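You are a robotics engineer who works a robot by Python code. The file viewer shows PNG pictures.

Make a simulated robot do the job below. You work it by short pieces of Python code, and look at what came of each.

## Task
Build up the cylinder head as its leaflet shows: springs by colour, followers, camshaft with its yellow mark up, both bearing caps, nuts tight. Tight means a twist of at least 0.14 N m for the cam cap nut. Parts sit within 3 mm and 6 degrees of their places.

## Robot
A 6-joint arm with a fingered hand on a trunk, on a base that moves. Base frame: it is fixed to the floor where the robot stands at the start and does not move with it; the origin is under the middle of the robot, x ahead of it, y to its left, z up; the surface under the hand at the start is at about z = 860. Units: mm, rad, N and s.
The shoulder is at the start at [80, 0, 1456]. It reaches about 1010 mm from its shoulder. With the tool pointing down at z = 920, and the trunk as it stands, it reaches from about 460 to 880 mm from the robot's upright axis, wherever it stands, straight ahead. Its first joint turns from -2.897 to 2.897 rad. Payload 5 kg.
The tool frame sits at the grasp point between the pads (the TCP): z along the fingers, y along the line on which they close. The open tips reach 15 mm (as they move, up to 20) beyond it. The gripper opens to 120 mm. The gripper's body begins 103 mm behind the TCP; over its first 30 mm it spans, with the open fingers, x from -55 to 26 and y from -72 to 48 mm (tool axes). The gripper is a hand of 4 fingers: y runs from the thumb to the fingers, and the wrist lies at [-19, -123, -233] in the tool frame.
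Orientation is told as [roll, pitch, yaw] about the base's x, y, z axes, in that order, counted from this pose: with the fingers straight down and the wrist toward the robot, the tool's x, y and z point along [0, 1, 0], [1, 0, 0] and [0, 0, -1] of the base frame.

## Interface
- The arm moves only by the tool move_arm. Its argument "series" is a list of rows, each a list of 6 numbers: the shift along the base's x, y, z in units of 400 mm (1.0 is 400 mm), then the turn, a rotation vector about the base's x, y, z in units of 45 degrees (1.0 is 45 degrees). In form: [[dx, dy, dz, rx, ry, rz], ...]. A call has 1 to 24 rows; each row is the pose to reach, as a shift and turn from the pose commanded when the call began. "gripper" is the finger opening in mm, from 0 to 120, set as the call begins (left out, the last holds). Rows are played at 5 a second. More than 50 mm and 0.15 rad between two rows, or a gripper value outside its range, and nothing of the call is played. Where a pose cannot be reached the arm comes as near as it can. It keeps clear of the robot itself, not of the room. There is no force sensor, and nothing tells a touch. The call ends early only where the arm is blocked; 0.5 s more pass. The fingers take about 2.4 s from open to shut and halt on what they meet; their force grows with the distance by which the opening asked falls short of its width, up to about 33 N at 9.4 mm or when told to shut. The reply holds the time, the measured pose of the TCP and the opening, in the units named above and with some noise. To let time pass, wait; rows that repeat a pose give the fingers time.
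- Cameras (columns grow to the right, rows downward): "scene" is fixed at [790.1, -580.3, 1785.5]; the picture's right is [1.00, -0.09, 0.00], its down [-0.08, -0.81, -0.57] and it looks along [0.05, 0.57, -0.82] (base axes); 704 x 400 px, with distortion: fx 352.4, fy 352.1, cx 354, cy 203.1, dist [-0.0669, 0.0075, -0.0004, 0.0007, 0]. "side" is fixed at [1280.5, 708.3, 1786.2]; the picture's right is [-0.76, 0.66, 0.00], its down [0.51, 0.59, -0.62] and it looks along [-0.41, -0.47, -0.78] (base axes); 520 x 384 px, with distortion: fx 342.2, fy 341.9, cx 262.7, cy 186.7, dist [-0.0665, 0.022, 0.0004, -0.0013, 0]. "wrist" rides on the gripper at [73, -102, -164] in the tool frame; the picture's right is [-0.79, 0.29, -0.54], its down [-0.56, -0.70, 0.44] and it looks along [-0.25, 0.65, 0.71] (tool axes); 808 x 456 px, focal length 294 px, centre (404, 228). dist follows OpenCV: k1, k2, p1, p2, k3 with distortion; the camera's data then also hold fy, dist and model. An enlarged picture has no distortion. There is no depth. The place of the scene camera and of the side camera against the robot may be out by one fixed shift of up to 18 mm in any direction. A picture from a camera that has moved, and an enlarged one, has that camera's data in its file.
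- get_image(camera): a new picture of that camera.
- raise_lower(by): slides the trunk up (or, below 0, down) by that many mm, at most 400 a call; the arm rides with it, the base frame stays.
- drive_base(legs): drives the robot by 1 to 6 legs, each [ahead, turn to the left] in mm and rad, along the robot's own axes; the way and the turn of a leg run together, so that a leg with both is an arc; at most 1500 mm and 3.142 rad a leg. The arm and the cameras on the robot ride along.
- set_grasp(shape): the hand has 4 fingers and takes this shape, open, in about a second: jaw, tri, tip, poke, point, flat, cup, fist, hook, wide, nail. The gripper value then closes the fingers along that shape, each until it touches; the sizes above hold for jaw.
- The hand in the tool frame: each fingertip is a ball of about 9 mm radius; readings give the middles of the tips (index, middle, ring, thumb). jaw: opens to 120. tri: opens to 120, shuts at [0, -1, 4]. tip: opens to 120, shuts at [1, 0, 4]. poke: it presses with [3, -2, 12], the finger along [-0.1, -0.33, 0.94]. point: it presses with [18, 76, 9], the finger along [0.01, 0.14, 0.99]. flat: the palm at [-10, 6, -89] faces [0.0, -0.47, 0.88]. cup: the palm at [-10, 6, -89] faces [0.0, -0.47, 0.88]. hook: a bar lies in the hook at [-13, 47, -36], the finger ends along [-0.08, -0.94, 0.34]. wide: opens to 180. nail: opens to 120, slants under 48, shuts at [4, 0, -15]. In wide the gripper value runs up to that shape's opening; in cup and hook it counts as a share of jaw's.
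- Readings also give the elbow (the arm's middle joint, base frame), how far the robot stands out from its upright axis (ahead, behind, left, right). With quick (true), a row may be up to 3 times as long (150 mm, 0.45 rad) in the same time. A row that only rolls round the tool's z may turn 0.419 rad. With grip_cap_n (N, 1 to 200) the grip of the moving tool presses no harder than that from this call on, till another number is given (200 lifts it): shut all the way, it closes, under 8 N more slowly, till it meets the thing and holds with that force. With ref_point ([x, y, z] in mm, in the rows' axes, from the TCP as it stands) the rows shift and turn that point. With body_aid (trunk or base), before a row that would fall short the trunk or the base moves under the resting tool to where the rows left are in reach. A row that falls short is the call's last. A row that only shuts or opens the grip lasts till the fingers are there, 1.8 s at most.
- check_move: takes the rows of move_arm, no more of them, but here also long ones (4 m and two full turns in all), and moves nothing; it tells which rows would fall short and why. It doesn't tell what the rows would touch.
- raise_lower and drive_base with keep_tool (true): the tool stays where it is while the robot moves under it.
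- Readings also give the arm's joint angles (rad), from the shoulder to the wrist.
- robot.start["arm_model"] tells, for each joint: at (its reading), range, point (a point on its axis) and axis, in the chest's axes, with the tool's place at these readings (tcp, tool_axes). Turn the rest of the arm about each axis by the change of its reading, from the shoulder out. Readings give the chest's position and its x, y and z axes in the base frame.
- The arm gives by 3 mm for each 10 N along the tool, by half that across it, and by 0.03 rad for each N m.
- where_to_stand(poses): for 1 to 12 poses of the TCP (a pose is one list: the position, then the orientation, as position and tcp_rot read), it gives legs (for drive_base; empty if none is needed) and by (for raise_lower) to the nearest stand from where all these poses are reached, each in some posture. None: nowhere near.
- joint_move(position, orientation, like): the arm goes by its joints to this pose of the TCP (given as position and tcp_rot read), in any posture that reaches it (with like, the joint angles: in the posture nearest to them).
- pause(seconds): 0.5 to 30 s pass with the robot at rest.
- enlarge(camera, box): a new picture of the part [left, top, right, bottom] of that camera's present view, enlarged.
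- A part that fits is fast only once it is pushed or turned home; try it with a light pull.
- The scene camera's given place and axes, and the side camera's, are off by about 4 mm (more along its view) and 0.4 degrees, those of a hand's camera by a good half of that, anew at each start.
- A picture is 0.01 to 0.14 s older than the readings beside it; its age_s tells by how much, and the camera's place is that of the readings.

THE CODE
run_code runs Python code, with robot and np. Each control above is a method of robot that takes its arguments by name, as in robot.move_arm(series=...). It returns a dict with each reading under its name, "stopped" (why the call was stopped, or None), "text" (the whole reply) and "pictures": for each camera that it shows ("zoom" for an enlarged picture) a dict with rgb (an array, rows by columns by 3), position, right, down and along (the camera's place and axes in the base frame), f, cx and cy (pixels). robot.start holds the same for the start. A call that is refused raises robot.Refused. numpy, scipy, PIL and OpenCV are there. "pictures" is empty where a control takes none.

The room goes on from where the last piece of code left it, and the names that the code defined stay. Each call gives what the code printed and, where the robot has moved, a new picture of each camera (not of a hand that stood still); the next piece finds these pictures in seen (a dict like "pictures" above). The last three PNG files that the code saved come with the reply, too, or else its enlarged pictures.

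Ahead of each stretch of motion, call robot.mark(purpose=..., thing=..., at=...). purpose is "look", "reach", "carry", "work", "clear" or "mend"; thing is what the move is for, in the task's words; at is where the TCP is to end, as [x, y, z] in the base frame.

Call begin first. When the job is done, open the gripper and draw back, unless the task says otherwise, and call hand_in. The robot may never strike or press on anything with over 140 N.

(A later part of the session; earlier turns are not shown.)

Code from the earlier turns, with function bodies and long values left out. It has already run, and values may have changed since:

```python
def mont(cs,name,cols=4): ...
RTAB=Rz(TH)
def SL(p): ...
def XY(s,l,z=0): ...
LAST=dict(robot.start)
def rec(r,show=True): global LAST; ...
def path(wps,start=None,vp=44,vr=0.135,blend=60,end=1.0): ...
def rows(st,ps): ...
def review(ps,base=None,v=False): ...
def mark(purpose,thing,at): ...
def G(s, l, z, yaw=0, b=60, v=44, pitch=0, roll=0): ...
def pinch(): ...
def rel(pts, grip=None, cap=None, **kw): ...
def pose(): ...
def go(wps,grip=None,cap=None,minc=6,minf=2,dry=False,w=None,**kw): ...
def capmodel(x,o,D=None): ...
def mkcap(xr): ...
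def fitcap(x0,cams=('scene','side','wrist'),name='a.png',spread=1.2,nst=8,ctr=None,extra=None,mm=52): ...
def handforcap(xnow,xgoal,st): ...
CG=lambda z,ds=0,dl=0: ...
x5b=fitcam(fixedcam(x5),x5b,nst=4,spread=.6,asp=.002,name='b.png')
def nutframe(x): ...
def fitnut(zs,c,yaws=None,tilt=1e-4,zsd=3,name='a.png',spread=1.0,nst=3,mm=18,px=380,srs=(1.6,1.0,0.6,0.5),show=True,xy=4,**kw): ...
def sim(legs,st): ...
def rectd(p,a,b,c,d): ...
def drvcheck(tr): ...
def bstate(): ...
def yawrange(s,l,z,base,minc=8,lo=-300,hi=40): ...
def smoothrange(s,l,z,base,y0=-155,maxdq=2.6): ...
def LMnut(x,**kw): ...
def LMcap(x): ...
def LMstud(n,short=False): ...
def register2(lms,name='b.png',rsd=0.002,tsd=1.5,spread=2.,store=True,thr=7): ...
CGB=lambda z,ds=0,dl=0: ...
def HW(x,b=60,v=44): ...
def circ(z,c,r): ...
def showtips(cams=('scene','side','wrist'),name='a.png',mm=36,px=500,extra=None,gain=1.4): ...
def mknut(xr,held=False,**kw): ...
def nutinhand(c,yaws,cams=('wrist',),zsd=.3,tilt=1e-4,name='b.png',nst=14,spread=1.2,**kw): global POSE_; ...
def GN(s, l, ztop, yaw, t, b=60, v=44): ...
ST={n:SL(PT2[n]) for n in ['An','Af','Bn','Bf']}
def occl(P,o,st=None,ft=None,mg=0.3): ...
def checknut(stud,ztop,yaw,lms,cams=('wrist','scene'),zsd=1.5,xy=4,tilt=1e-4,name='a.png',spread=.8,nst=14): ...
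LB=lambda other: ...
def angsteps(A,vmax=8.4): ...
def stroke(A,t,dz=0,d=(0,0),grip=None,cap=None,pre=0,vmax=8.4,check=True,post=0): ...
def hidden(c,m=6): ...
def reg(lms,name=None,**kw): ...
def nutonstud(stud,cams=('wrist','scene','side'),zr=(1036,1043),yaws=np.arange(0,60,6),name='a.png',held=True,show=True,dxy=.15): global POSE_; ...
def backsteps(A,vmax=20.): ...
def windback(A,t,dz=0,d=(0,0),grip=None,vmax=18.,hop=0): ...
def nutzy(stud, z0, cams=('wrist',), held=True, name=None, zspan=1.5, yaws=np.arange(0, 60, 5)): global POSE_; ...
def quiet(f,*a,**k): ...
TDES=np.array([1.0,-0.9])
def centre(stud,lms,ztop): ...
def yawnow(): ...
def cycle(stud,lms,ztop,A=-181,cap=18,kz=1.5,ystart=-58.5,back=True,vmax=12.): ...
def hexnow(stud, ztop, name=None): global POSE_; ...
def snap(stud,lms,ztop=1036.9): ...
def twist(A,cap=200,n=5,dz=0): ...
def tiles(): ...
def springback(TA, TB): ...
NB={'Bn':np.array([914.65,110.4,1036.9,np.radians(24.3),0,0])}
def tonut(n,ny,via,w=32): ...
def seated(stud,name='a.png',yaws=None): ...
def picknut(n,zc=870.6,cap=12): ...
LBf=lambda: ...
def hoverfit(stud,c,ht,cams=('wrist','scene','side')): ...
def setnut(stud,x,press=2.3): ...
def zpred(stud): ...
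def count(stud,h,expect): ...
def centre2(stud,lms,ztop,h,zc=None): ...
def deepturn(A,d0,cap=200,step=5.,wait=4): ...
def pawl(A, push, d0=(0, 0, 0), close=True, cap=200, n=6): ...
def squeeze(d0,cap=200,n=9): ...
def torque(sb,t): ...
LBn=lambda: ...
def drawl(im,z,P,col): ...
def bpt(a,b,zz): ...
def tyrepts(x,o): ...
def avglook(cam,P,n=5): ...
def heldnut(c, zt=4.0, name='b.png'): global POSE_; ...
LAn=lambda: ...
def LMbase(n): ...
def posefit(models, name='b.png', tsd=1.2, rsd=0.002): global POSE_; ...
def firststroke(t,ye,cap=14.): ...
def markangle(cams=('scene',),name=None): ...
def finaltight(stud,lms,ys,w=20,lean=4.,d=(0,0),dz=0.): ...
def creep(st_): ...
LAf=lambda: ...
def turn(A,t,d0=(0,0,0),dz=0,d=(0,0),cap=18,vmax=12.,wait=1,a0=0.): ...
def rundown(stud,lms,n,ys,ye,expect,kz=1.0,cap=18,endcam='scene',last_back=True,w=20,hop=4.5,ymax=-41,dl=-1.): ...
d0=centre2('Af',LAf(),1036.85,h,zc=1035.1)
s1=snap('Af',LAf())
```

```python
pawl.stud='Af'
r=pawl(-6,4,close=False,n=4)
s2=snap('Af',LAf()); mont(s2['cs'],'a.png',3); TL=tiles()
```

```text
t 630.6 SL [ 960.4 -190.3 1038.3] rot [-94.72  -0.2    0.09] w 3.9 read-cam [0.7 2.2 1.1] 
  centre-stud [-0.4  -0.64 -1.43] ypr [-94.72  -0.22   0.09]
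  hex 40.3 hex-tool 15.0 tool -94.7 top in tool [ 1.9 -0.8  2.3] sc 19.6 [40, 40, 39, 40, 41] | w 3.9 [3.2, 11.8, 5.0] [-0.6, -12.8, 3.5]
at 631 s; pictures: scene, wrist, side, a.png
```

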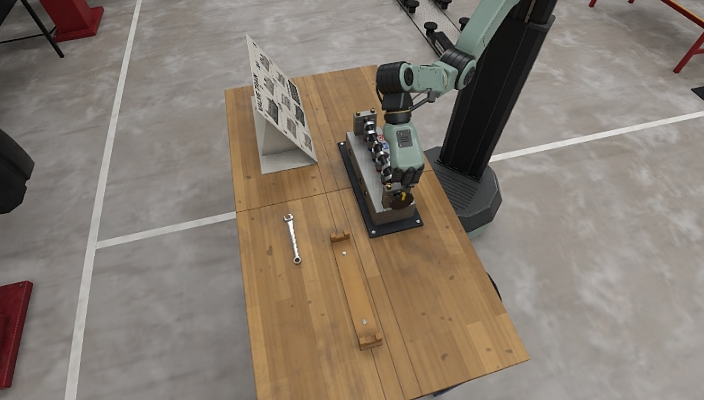

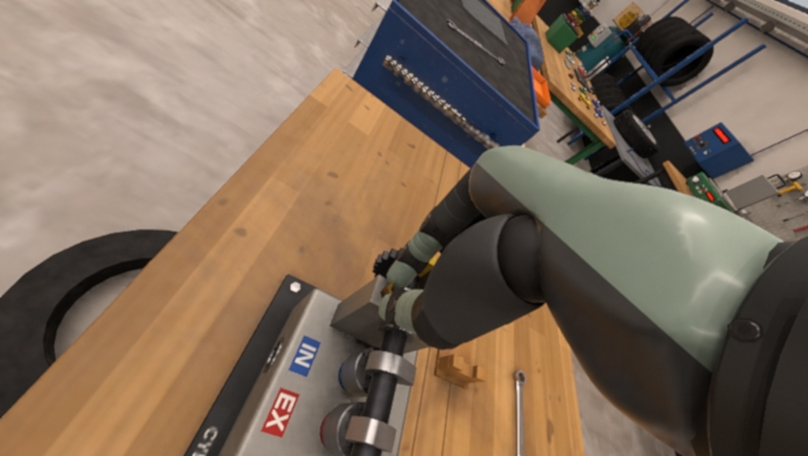

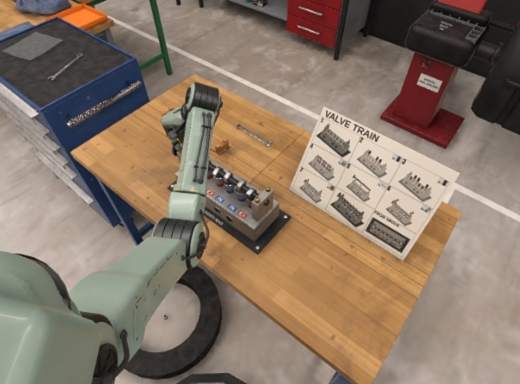

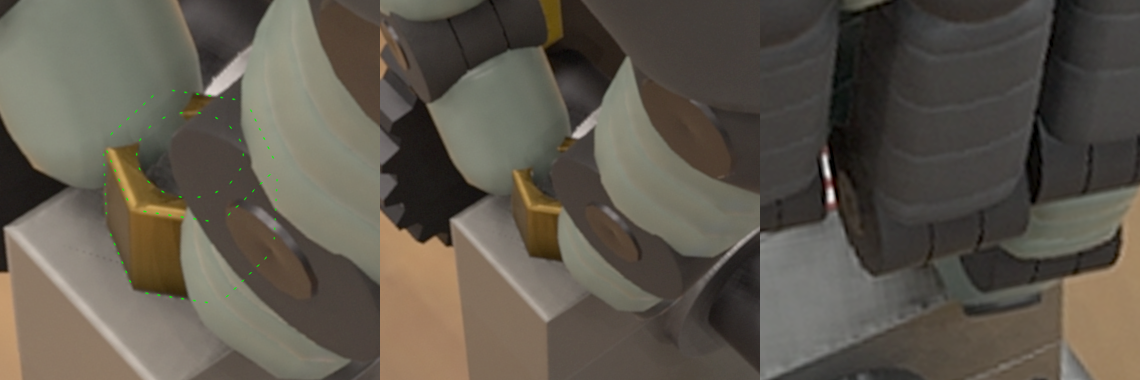

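```python
r=pawl(-7,1,close=False,n=4)
s3=snap('Af',LAf()); mont(s3['cs'],'a.png',3); TL=tiles()
```

```text
t 631.6 SL [ 960.  -189.8 1039.4] rot [-101.3    -0.33    0.07] w 3.5 read-cam [-0.7  2.2 -0.3] 
  centre-stud [-0.65 -0.55 -0.33] ypr [-101.29   -0.35    0.07]
  hex 33.3 hex-tool 14.6 tool -101.3 top in tool [ 2.1 -0.6  3.3] sc 20.8 [33, 34, 33, 33, 34] | w 3.5 [2.8, 10.8, 5.5] [-0.2, -12.6, 4.2]
at 632 s; pictures: scene, wrist, side, a.png
```

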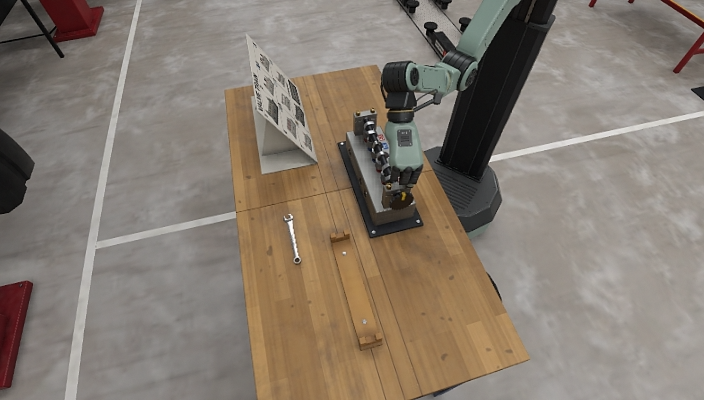

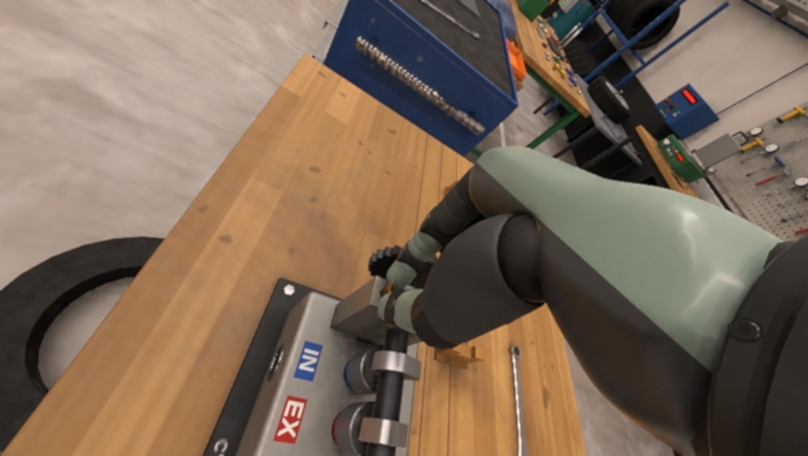

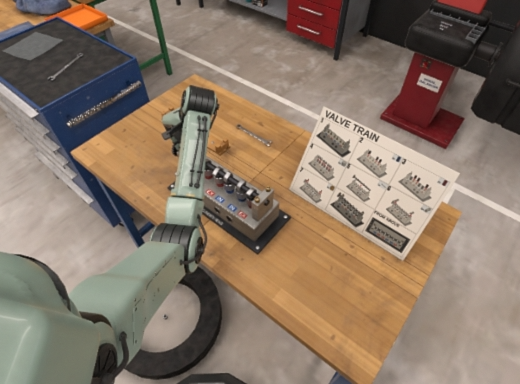

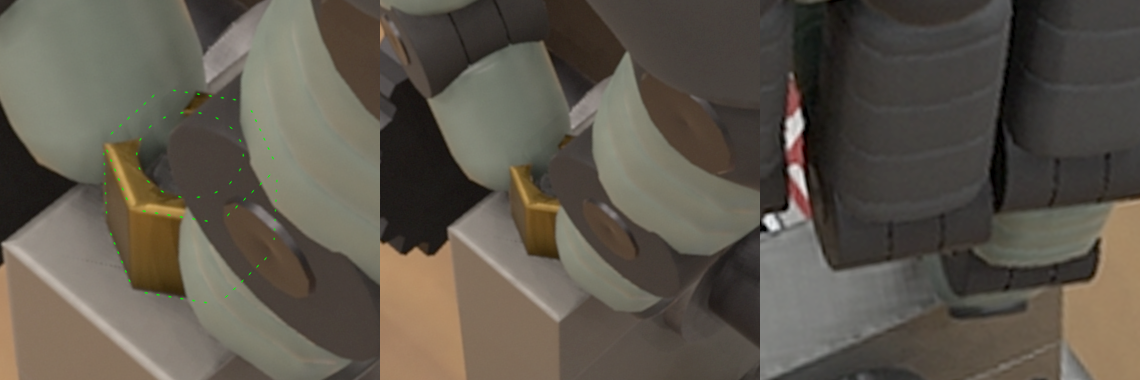

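```python
r=pawl(-12,0,close=False,n=4)
s4=snap('Af',LAf()); mont(s4['cs'],'a.png',3); TL=tiles()
```

```text
t 632.7 SL [ 960.1 -189.5 1039.8] rot [-113.21   -0.23    0.38] w 3.7 read-cam [-0.6  2.  -0.5] 
  centre-stud [-0.25  0.56 -0.45] ypr [-113.21   -0.23    0.38]
  hex 26.7 hex-tool 20.0 tool -113.2 top in tool [ 1.7 -0.7  3.8] sc 22.2 [27, 27, 27, 27, 27] | w 3.7 [2.8, 10.8, 5.5] [-0.8, -13.3, 4.4]
at 633 s; pictures: scene, wrist, side, a.png
```

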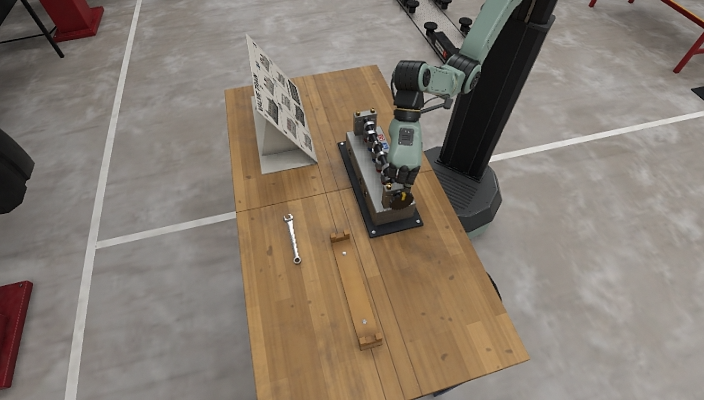

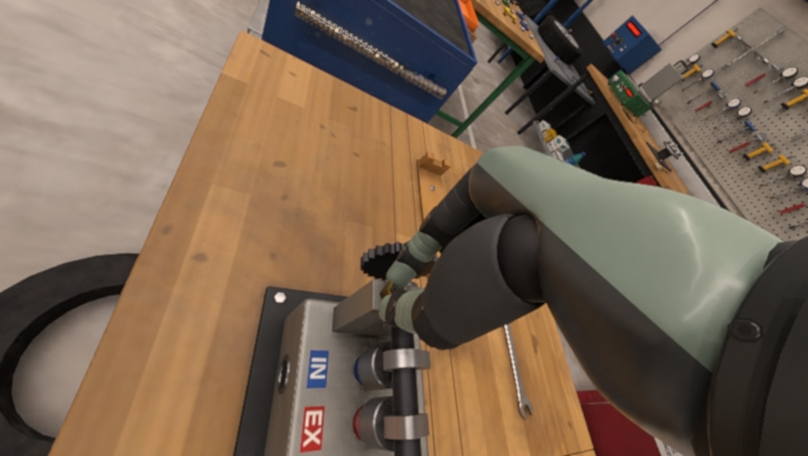

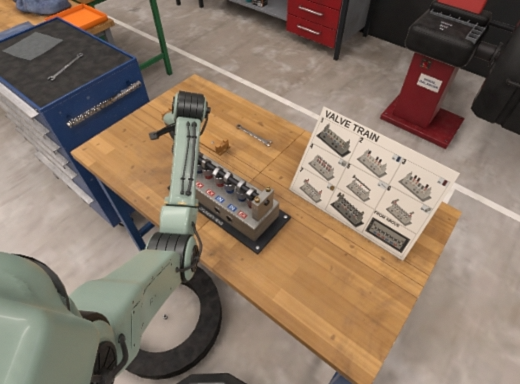

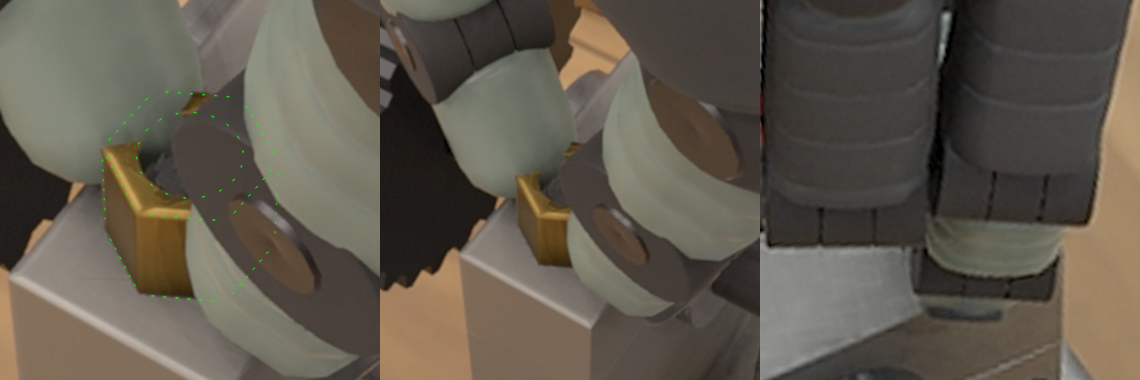

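```python
r=pawl(-5,0.5,close=False,n=3)
s5=snap('Af',LAf()); mont(s5['cs'],'a.png',3); TL=tiles()
```

```text
t 633.9 SL [ 948.4 -181.9 1040. ] rot [-119.42   -0.01   -0.33] w 3.2 read-cam [0.7 0.7 0.2] 
  centre-stud [-12.45   7.2    0.29] ypr [-119.41   -0.03   -0.33]
  hex 22.7 hex-tool 22.1 tool -119.4 top in tool [16.3  0.2  4. ] sc 22.5 [23, 23, 23, 24, 24] | w 3.2 [3.0, 5.0, 1.8] [2.6, -7.6, 2.2]
at 634 s; pictures: scene, wrist, side, a.png
```

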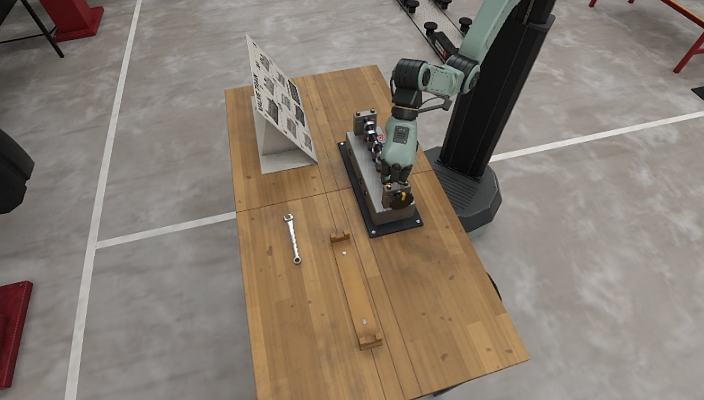

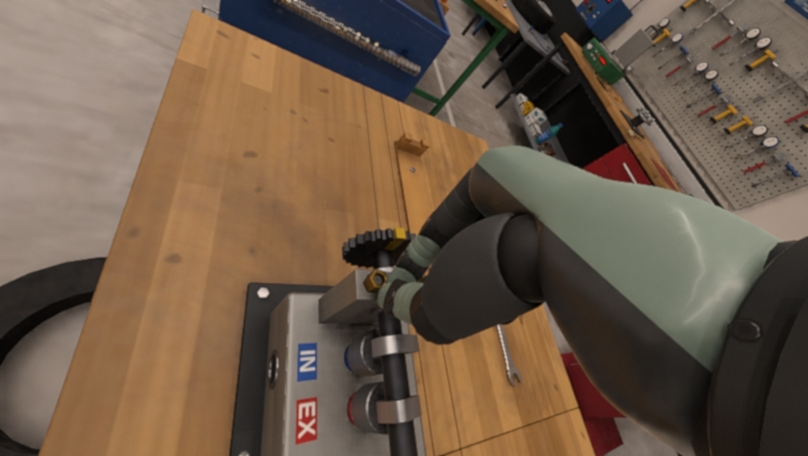

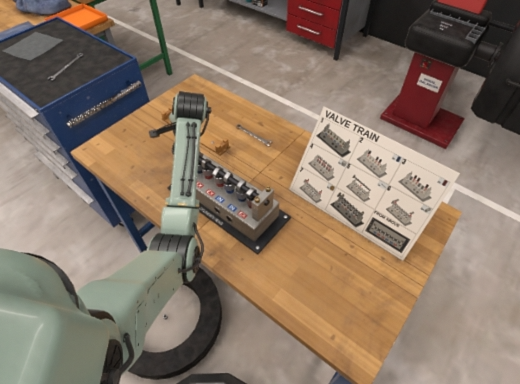

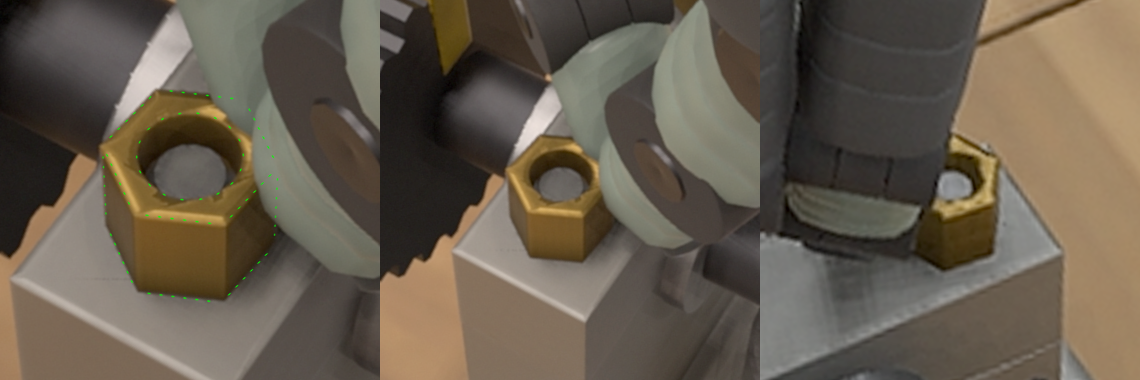

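```python
print(LAST['text']); print(LAST['stopped'])
print(robot.check_move(series=[[0,0,0,0,0,0]])['text'])
print(ST['Af'],pinch())
```

```text
time: 633.9
position: [966.3, -9.6, 1040.2]
tcp_rot: [-0.004, -0.001, -1.903]
gripper_width: 3.2
shape: tip
fingertips: [[3.0, 5.0, 1.8], [-10.9, -2.7, -69.3], [-33.6, -4.4, -77.6], [2.6, -7.6, 2.2]]
joint angles: [0.112, 0.642, 0.0, 1.52, 0.26, -1.562, -0.374]
elbow: [1203.4, 327.2, 1115.5]
joints allow a turn about the tool's z of: [2.269, -1.396]
trunk travel left (down, up): [-698.0, 142.0]
robot x, y, heading: [1446.2, 589.0, -2.243]
stands out: [824.0, 296.0, 338.0, 338.0]
chest position: [1446.1, 587.0, 1418.8]
chest axes: [[-0.6218, -0.7832, 0.0002], [0.7832, -0.6218, 0.0019], [-0.0014, 0.0013, 1.0]]
None
every row is in reach
fingertips at the last pose, as now bent (base frame): [[974.0, -18.0, 1038.0], [963.0, -7.0, 1109.0], [943.0, 2.0, 1118.0], [978.0, -8.0, 1038.0]]
[ 962.67710846 -189.66405477 1034.61597243] [ 950.08951963 -181.69655131 1037.19421637]
at 634 s; pictures: scene, wrist, side
```

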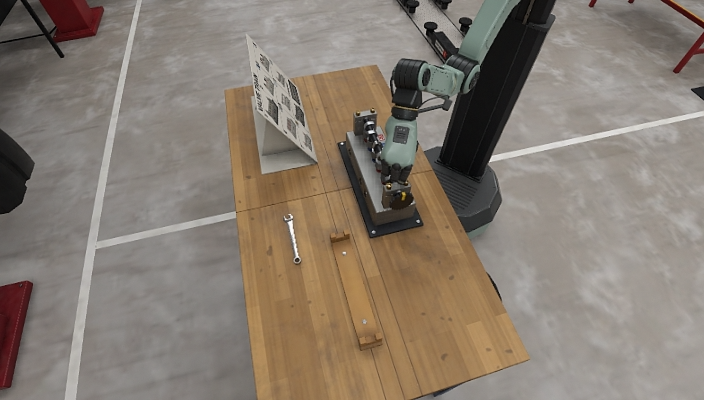

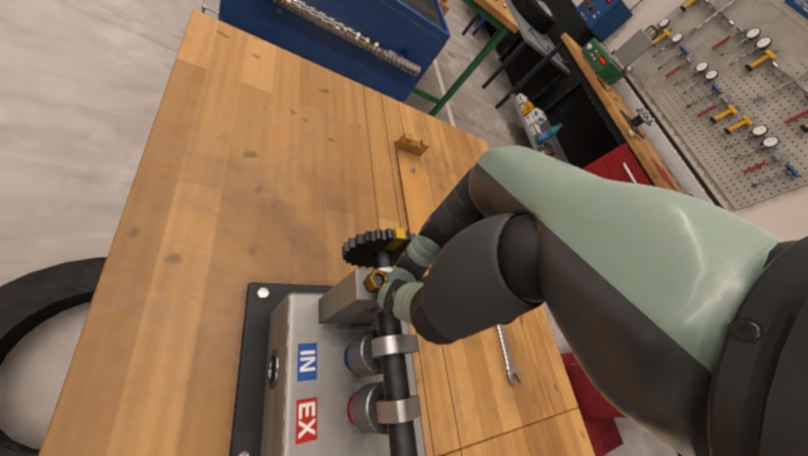

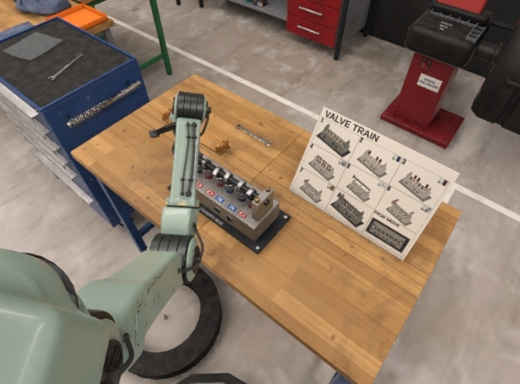

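```python
p,R=pose(); ft=np.array(LAST['fingertips']); act=np.array(LAST['position'])+ (R@ft.T).T
cmd=np.array([[974.0, -18.0, 1038.0], [963.0, -7.0, 1109.0], [943.0, 2.0, 1118.0], [978.0, -8.0, 1038.0]])
off=SL((act-cmd).mean(0)); print(off, SL(act-cmd))
mark('mend','cam cap nut',XY(949,-181,1040))
r=rel([(off[0]*.5,off[1]*.5,0),(off[0]-.8,off[1]+.5,0.5)],cap=12)
s6=snap('Af',LAf()); mont(s6['cs'],'a.png',3)
```

```text
[-5.65198175  4.66086825  0.22909813] [[-5.93389919  3.81167173  0.38508868]
 [-5.02260045  4.39117803  0.56015809]
 [-5.83903258  4.58415659 -0.01052581]
 [-5.81239478  5.85646666 -0.01832846]]
t 634.8 SL [ 948.4 -183.7 1040.8] rot [-119.01   -0.2    -0.15] w 0.3 read-cam [-1.   1.2  0.2] 
pinch [ 949.57 -182.6  1036.84] [2.4, 4.9, 2.9] [-6.1, 1.6, -0.9]
  centre-stud [-12.59   5.3    1.26] ypr [-119.01   -0.22   -0.15]
  hex 23.1 hex-tool 22.1 tool -119.0 top in tool [15.2 -2.   5.2] sc 25.7 [23, 24, 24, 24, 24] | w 0.3 [2.4, 4.9, 2.9] [-6.1, 1.6, -0.9]
at 635 s; pictures: scene, wrist, side, a.png
```

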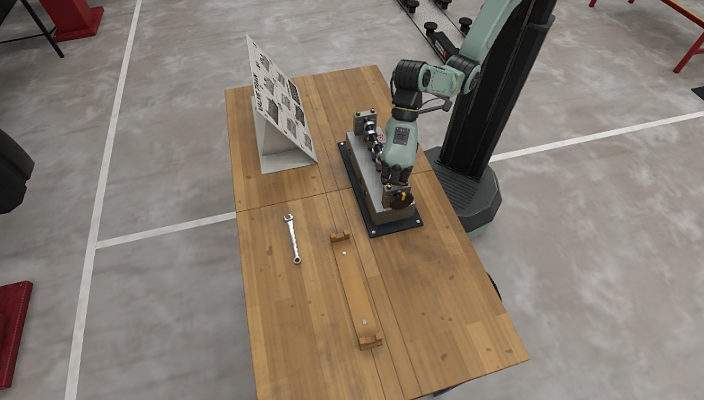

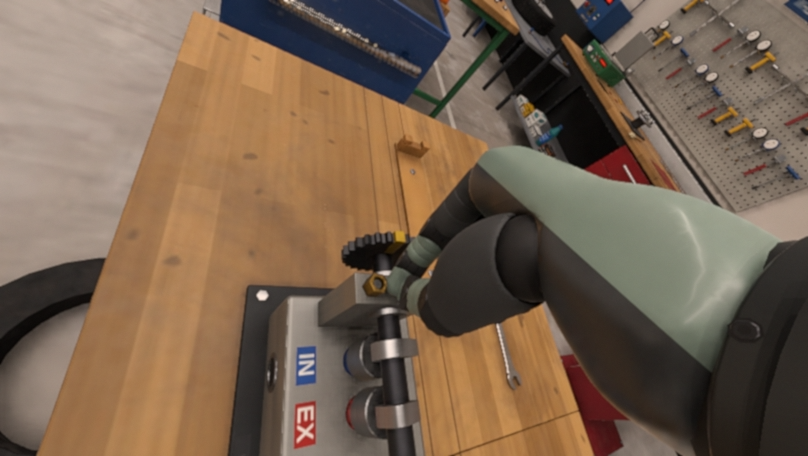

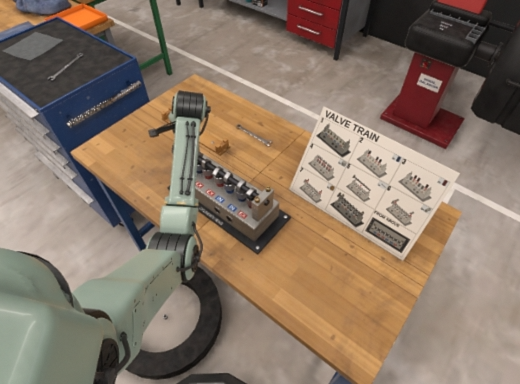

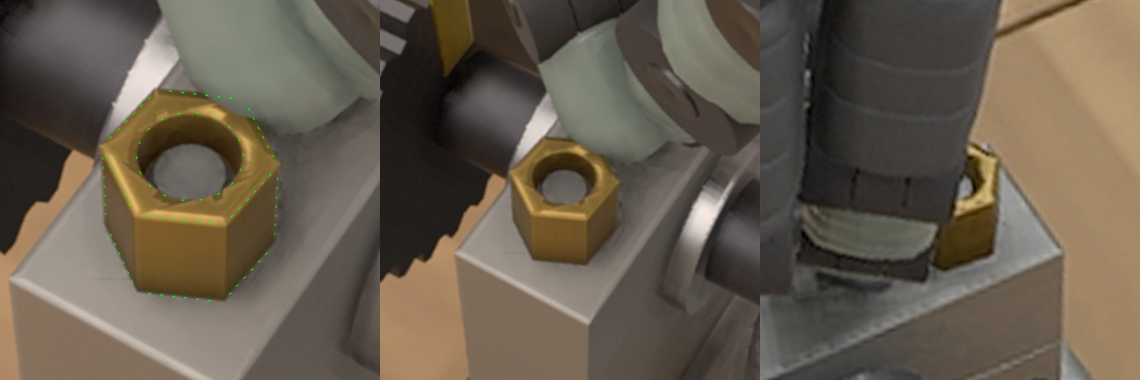

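```python
mark('mend','cam cap nut',XY(*ST['Af'][:2],1038))
A=-95.5-yawnow(); print(A)
p,R=pose(); ref=R@np.array([*TDES,0.]); dd=RTAB@np.array([12.6,-5.2,-3.0])
fr=[0,0.05,.3,.62,.88,1.]
rws=[[float(x) for x in (*(dd*k/400),0,0,A*k/45)] for k in fr]
kw=dict(series=rws,ref_point=[float(x) for x in ref]); print(robot.check_move(**kw)['text'])
r=rec(robot.move_arm(gripper=21.,grip_cap_n=200.,**kw))
h,ht,c0=hexnow('Af',1036.85); d0=centre2('Af',LAf(),1036.85,h,zc=1034.8); mont([c0],'a.png',1)
```

```text
23.507582205071316
every row is in reach
fingertips at the last pose, as now bent (base frame): [[983.0, -17.0, 1034.0], [968.0, -9.0, 1099.0], [946.0, -7.0, 1108.0], [973.0, -15.0, 1038.0]]
t 637.3 SL [ 961.2 -188.4 1037.4] rot [-95.33  -0.01  -0.17] w 18.2 read-cam [ 0.4  1.1 -0.2] 
  hex 25.6 hex-tool 0.9 tool -95.3 top in tool [ 0.6  1.4 -0. ] sc 20.6 [26, 25, 25, 25, 25] | w 18.2 [0.8, 20.3, 5.5] [-0.4, -20.4, 4.6]
  at [ 963.66 -187.04 1033.5 ] yaw -95.3 fix [1.3 0.5 0.2] -> d0 [-0.88 -2.62  1.3 ]
at 637 s; pictures: scene, wrist, side, a.png
```

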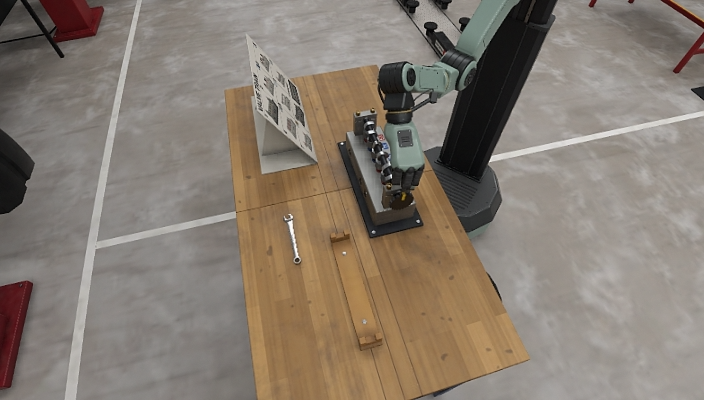

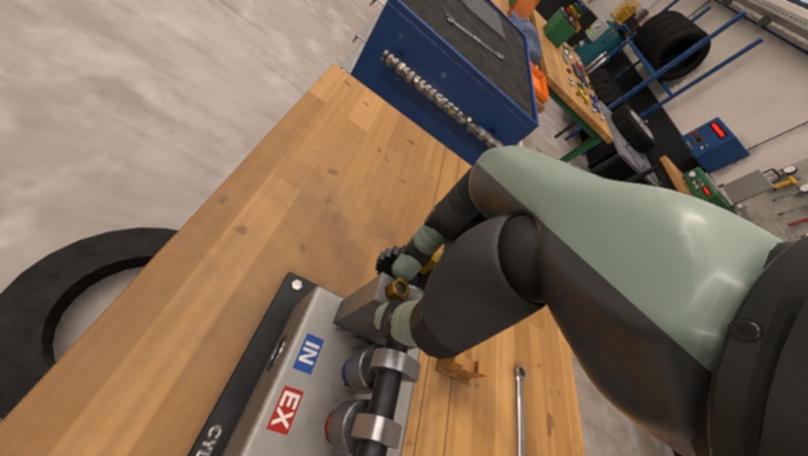

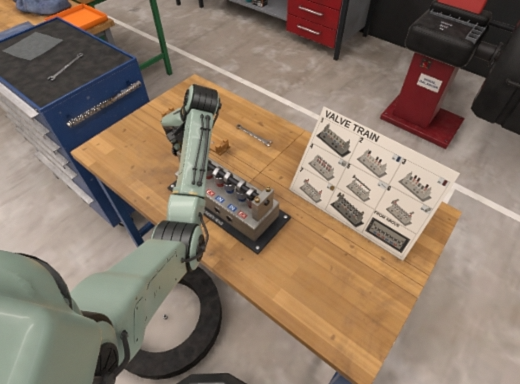

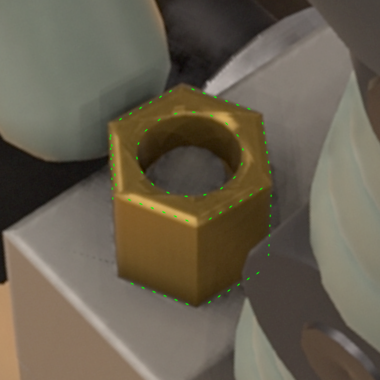

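```python
mark('work','cam cap nut',XY(*ST['Af'][:2],1038))
squeeze(d0,cap=200,n=9)
s7=snap('Af',LAf()); mont(s7['cs'],'a.png',3)
ok=abs(s7['ht'])<7 and np.hypot(*(s7['c'][:2]-ST['Af'][:2]))<2.5
print(ok)
if ok:
    T0=tiles()
    twist(-19,n=5,dz=0.); s8=snap('Af',LAf()); mont(s7['cs'][:1]+s8['cs'],'a.png',4); TL=tiles()
```

```text
t 639.2 SL [ 961.3 -190.1 1036.7] rot [-95.57  -0.09  -0.01] w 4.1 read-cam [-1.1  1.6  0.7] 
pinch [ 961.96 -188.68 1032.67] [2.4, 11.0, 4.9] [-0.1, -12.3, 4.1]
  centre-stud [ 0.72  0.34 -3.63] ypr [-95.57  -0.09  -0.01]
  hex 18.6 hex-tool -5.8 tool -95.6 top in tool [ 1.3 -1.1  1.2] sc 23.8 [19, 18, 18, 18, 17] | w 4.1 [2.4, 11.0, 4.9] [-0.1, -12.3, 4.1]
True
t 640.5 SL [ 960.8 -190.  1037.9] rot [-114.08   -0.36    0.41] w 3.4 read-cam [ 1.8  1.6 -0.2] 
  centre-stud [ 1.76 -2.01 -2.6 ] ypr [-114.06   -0.37    0.44]
  hex 23.0 hex-tool 17.1 tool -114.1 top in tool [-0.7 -1.4  1.3] sc 22.1 [23, 23, 23, 25, 24] | w 3.4 [3.0, 11.1, 4.9] [-4.6, -13.6, 3.0]
at 641 s; pictures: scene, wrist, side, a.png
```

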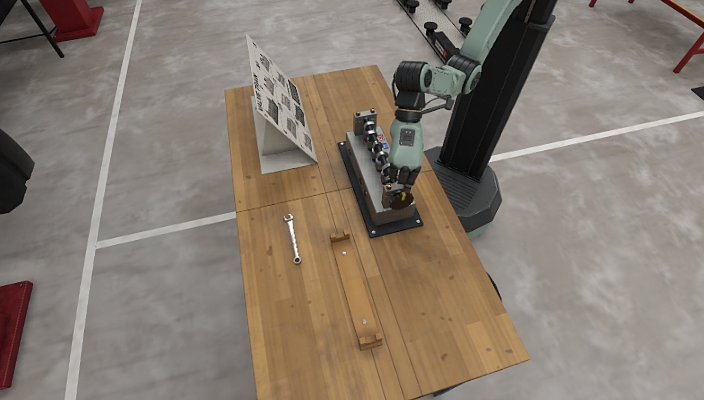

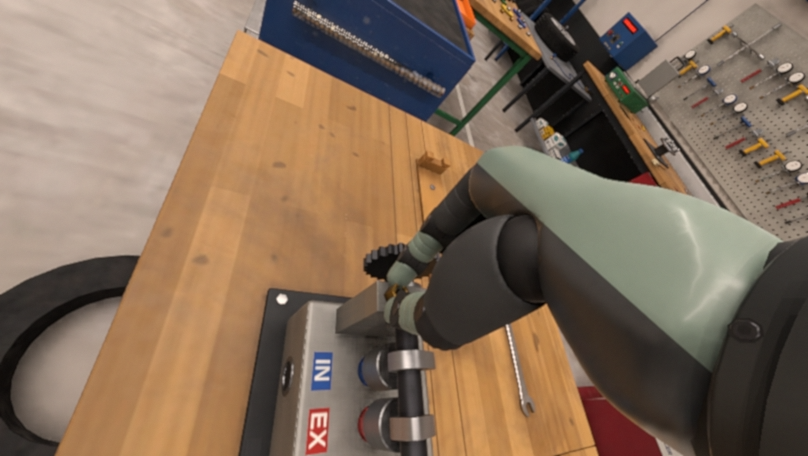

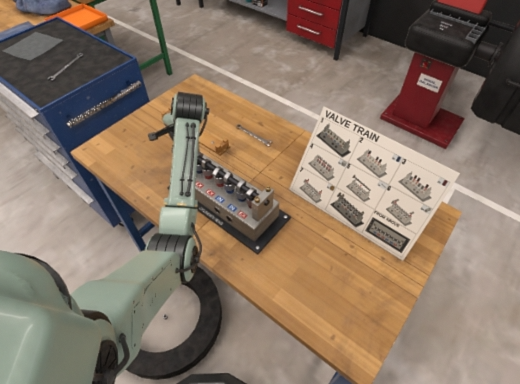

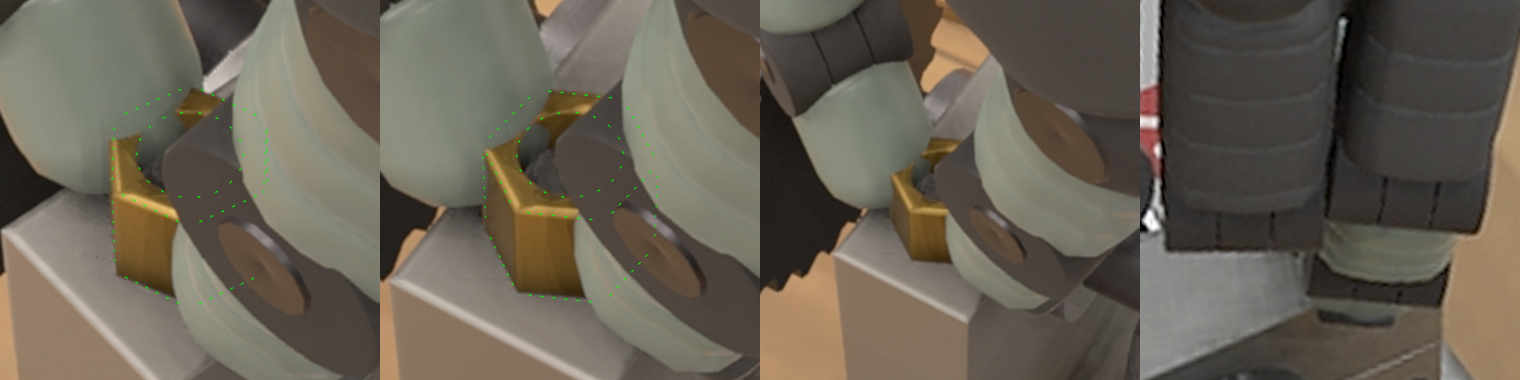

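```python
r=pawl(-3,3,close=False,n=3)
s9=snap('Af',LAf()); TL=tiles(); mont(s9['cs'],'a.png',3)
```

```text
t 641.3 SL [ 962.1 -191.1 1038.4] rot [-116.52   -0.5     0.41] w 3.4 read-cam [ 0.   2.3 -0.7] 
  centre-stud [ 1.88 -1.96 -1.72] ypr [-116.51   -0.52    0.41]
  hex 24.1 hex-tool 20.6 tool -116.5 top in tool [-0.8 -0.9  2. ] sc 21.8 [24, 24, 26, 25, 25] | w 3.4 [3.0, 11.1, 4.9] [-4.6, -13.6, 3.0]
at 641 s; pictures: scene, wrist, side, a.png
```

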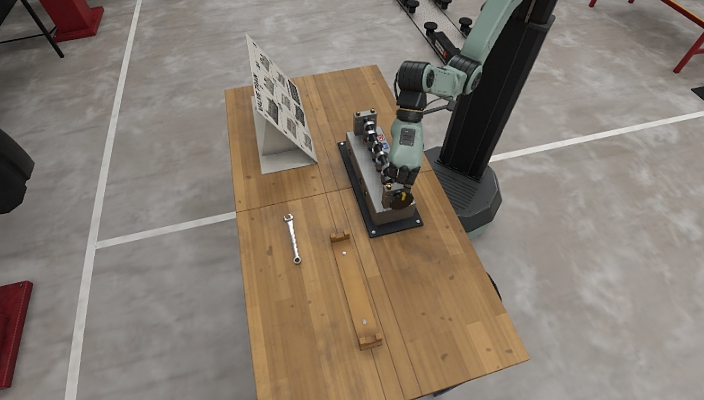

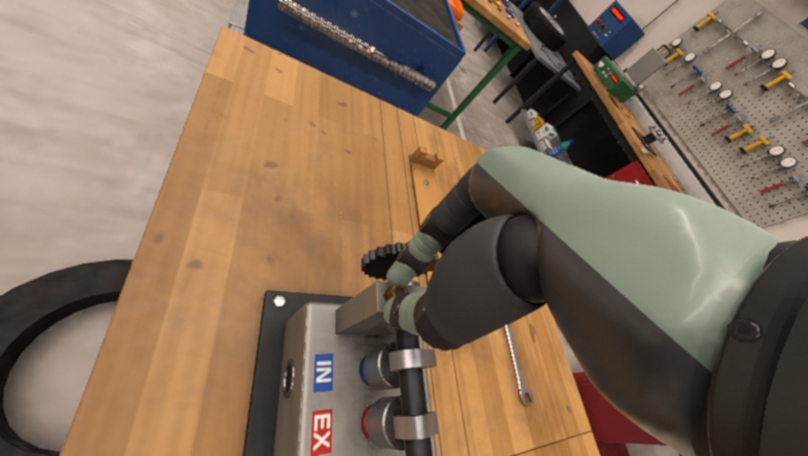

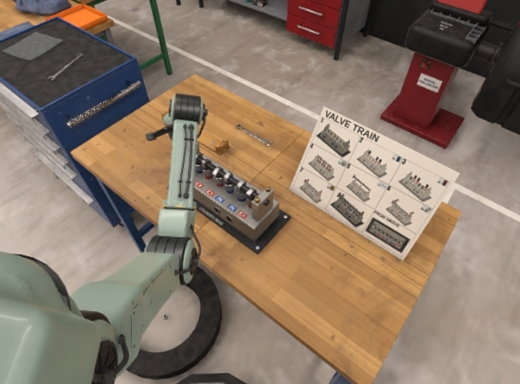

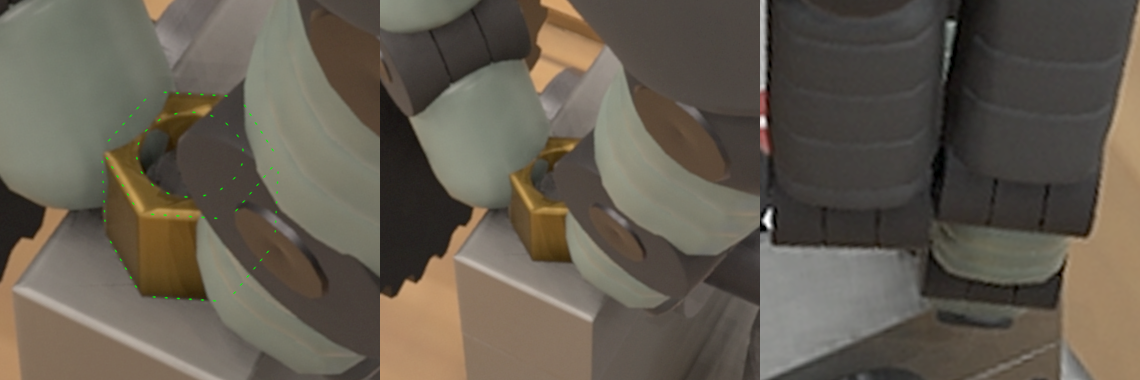

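```python
mark('clear','cam cap nut',XY(*ST['Af'][:2],1038))
r=rel([(0,0,0)],grip=22)
TU=tiles(); sb=springback(TL,TU); torque(sb,(-0.8,-0.9))
s10=snap('Af',LAf()); mont(s10['cs'],'a.png',3)
```

```text
t 642.8 SL [ 956.5 -189.9 1038.4] rot [-117.39   -0.3    -0.05] w 24.6 read-cam [ 0.9  1.8 -0.2] 
pinch [ 957.58 -188.83 1034.39] [1.2, 20.9, 4.9] [-0.1, -21.0, 3.0]
236 features, res 0.41 pinch shift (tool) [-5.38  0.11 -0.04] turn deg (SL) [ 0.401  0.155 -1.09 ] -> twist 0.63 N m
force on the hand (tool) [35.5 -1.2  0.1] twist about the TCP 0.63, about the nut 0.67
  centre-stud [-3.33  0.06 -2.31] ypr [-117.38   -0.29   -0.04]
  hex 24.6 hex-tool 22.0 tool -117.4 top in tool [ 4.7 -1.5  1.5] sc 23.1 [25, 24, 25, 24, 25] | w 24.6 [1.2, 20.9, 4.9] [-0.1, -21.0, 3.0]
at 643 s; pictures: scene, wrist, side, a.png
```

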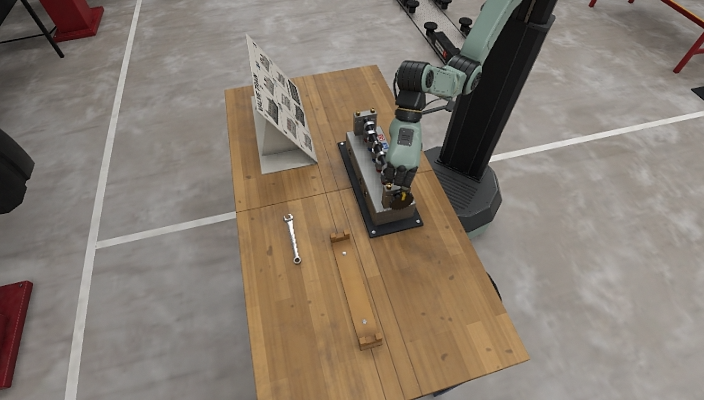

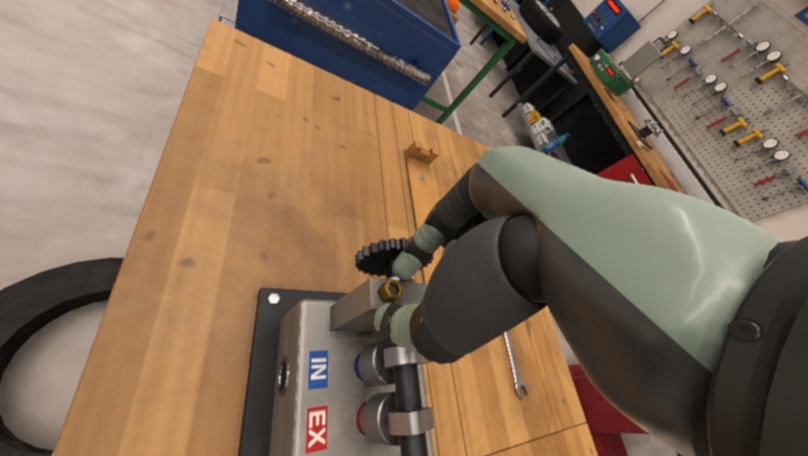

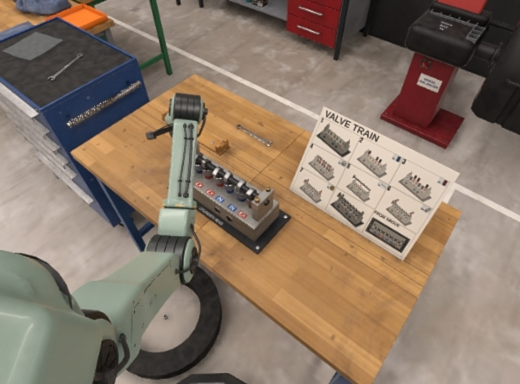

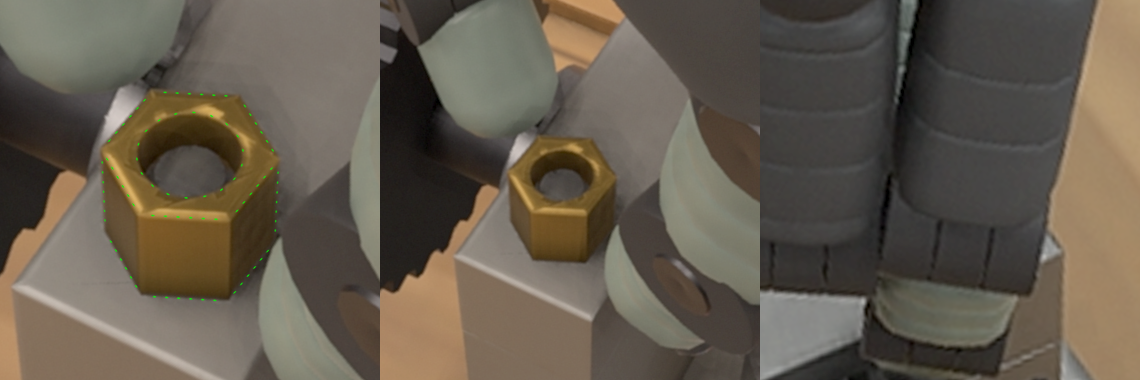

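```python
pc=pinch(); print(pc,yawnow())
for end in ([G(990,-140,1085,-120,b=40),G(1050,-70,1075,-122)],[G(985,-135,1070,-122),G(1058,-40,1040,-125)],[G(960,-200,1100,-117),G(1000,-260,1150,-117)],[G(985,-135,1062,-122),G(1058,-10,985,-125)]):
    wps=[G(pc[0],pc[1],1064,yawnow(),b=8,v=16)]+end
    try: go(wps,dry=True,w=24)
    except Exception as e: print('x',e)
```

```text
[ 959.1805301  -188.84329708 1034.5829916 ] -117.38235652711356
7 rows clear [148, 154, 161, 171, 183, 192, 191] max dq [0.02 0.08 0.   0.16 0.01 0.09 0.03]
fingers clear [11, 23, 28, 49, 80, 107, 117]
8 rows clear [148, 154, 158, 166, 175, 185, 185, 185] max dq [0.03 0.09 0.   0.14 0.01 0.06 0.03]
fingers clear [10, 22, 22, 35, 66, 96, 97, 98]
7 rows clear [147, 153, 160, 173, 188, 198, 203] max dq [0.05 0.05 0.   0.01 0.03 0.04 0.05]
fingers clear [10, 20, 35, 61, 90, 113, 123]
9 rows clear [148, 154, 157, 162, 166, 169, 173, 174, 175] max dq [0.04 0.09 0.   0.13 0.01 0.05 0.03]
fingers clear [10, 21, 19, 29, 55, 70, 58, 55, 55]
at 643 s; pictures: none, as the robot has not moved
```

```python
pc=pinch()
cands=[[G(1000,-170,1088,-119,b=40),G(1085,-150,1090,-122)],[G(990,-140,1085,-120,b=40),G(1050,-70,1075,-122)]]
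for end in cands:
    wps=[G(pc[0],pc[1],1066,yawnow(),b=8,v=16)]+end
    st,ps=path(wps); c=review(ps); t=robot.check_move(series=rows(st,ps))['text']; print(t[:200])
    if all(x is not None and x>20 for x in c) and 'every row is in reach' in t: break
else: raise RuntimeError('none')
mark('clear','cylinder head',wps[-1][0])
r=go(wps,w=24,minf=2)
```

```text
7 rows clear [148, 154, 163, 179, 200, 205, 206] max dq [0.04 0.07 0.   0.15 0.03 0.08 0.06]
every row is in reach
fingertips at the last pose, as now bent (base frame): [[1085.0, 27.0, 1089.0], [1084.0, 56.0, 1152.0], [1064.0, 66.0, 1160.0], [1100.0, 66.0, 1091.0]]
7 rows clear [148, 154, 163, 179, 200, 205, 206] max dq [0.04 0.07 0.   0.15 0.03 0.08 0.06]
fingers clear [10, 22, 30, 48, 77, 102, 112]
t 644.7 SL [1080.9 -150.9 1094. ] rot [-121.77   -0.2    -0.06] w 24.6 read-cam [ 1.2  1.2 -0.3] 
pinch [1082.14 -149.91 1090.03]
at 645 s; pictures: scene, wrist, side
```

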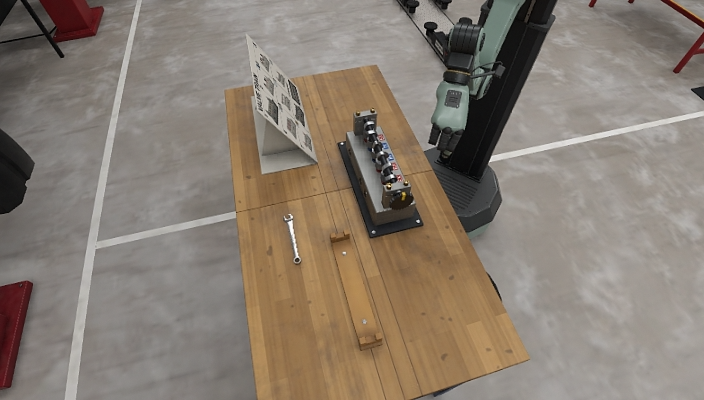

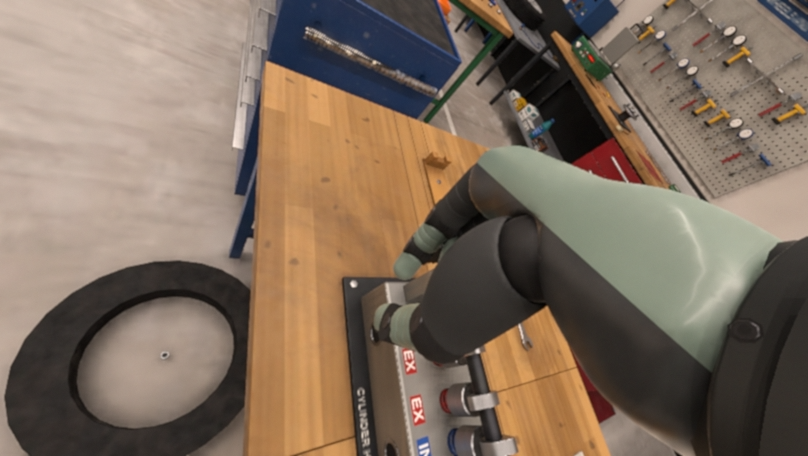

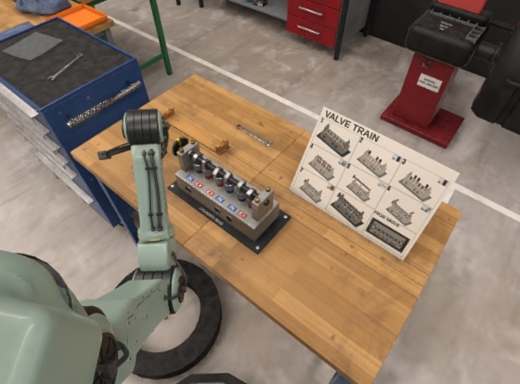

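```python
print(NB)
NB['Af']=np.array([ST['Af'][0],ST['Af'][1],1036.8,np.radians(24),0,0])
for k in ('An','Af','Bn','Bf'):
    print(k)
    try: creep(k)
    except Exception as e: print('x',e)
print('mark',markangle(cams=('scene','side')))
from PIL import Image
def sv(cam,box,name):
    z=robot.enlarge(camera=cam,box=box)['pictures']['zoom']; Image.fromarray(np.ascontiguousarray(z['rgb']).astype(np.uint8)).save(name); return z
sv('scene',[320,100,450,240],'a.png'); sv('side',[160,130,300,260],'b.png'); sv('side',[285,100,465,265],'c.png')
```

```text
{'Bn': array([ 914.79444659,  110.4940459 , 1036.82796513,    0.44680429,    0.00000482,   -0.00000146]), 'Bf': array([ 962.6       ,  110.45      , 1036.85      ,    0.53232542,    0.        ,    0.        ]), 'An': array([ 914.85      , -189.6       , 1036.8       ,    0.50265482,    0.        ,    0.        ])}
An
[ 914.96 -189.49 1036.81] yaw 30.6 tilt [ 0. -0.] res 0.57 [58.4 58.4]
Af
[ 962.84 -189.62 1036.64] yaw 22.2 tilt [ 0. -0.] res 0.57 [59.9 59.9]
Bn
[ 914.8   110.5  1036.82] yaw 24.8 tilt [ 0. -0.] res 0.41 [57.7 57.6]
Bf
[ 962.56  110.33 1036.78] yaw 30.7 tilt [ 0. -0.] res 0.56 [59.9 59.9]
mark 4.51 deg, axial -1.01
mark None
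at 645 s; pictures: a.png, b.png, c.png
```

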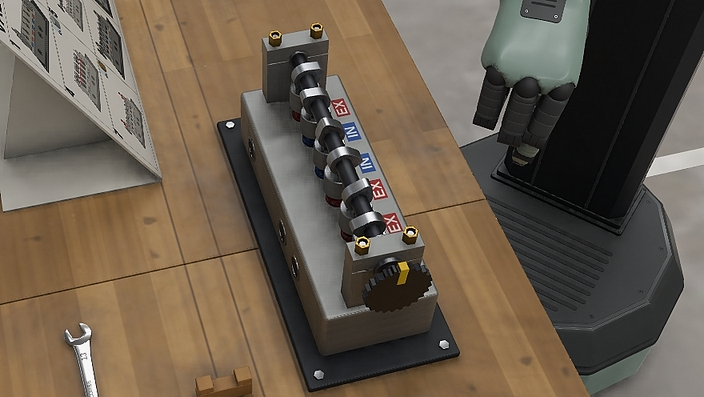

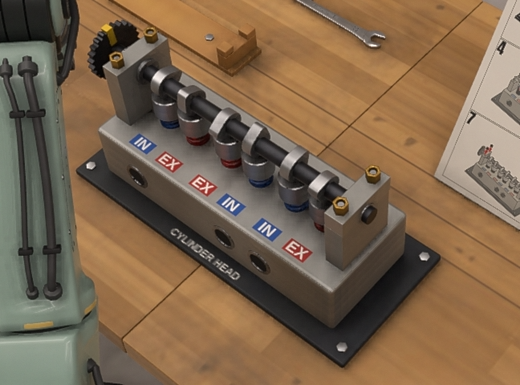

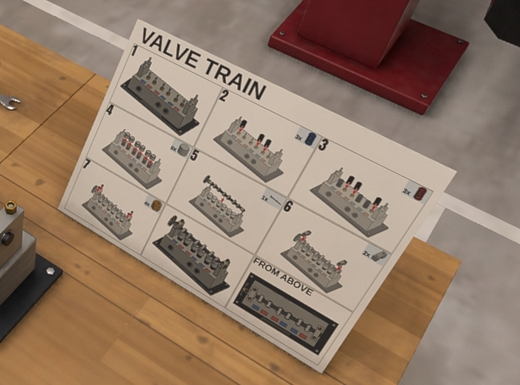

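```python
for i in range(3): markangle(cams=('scene','side'))
markangle(cams=('scene',)); markangle(cams=('side',))
print(x5b)
```

```text
mark 4.48 deg, axial -1.01
mark 3.48 deg, axial -1.00
mark 3.47 deg, axial -1.00
mark 3.19 deg, axial -0.93
mark 4.54 deg, axial -1.03
[ 939.22790656 -188.79913127 1005.00981242    0.00124348   -0.00143152    0.04372918]
at 645 s; pictures: 3932_zoom.png, 3933_zoom.png, 3934_zoom.png
```

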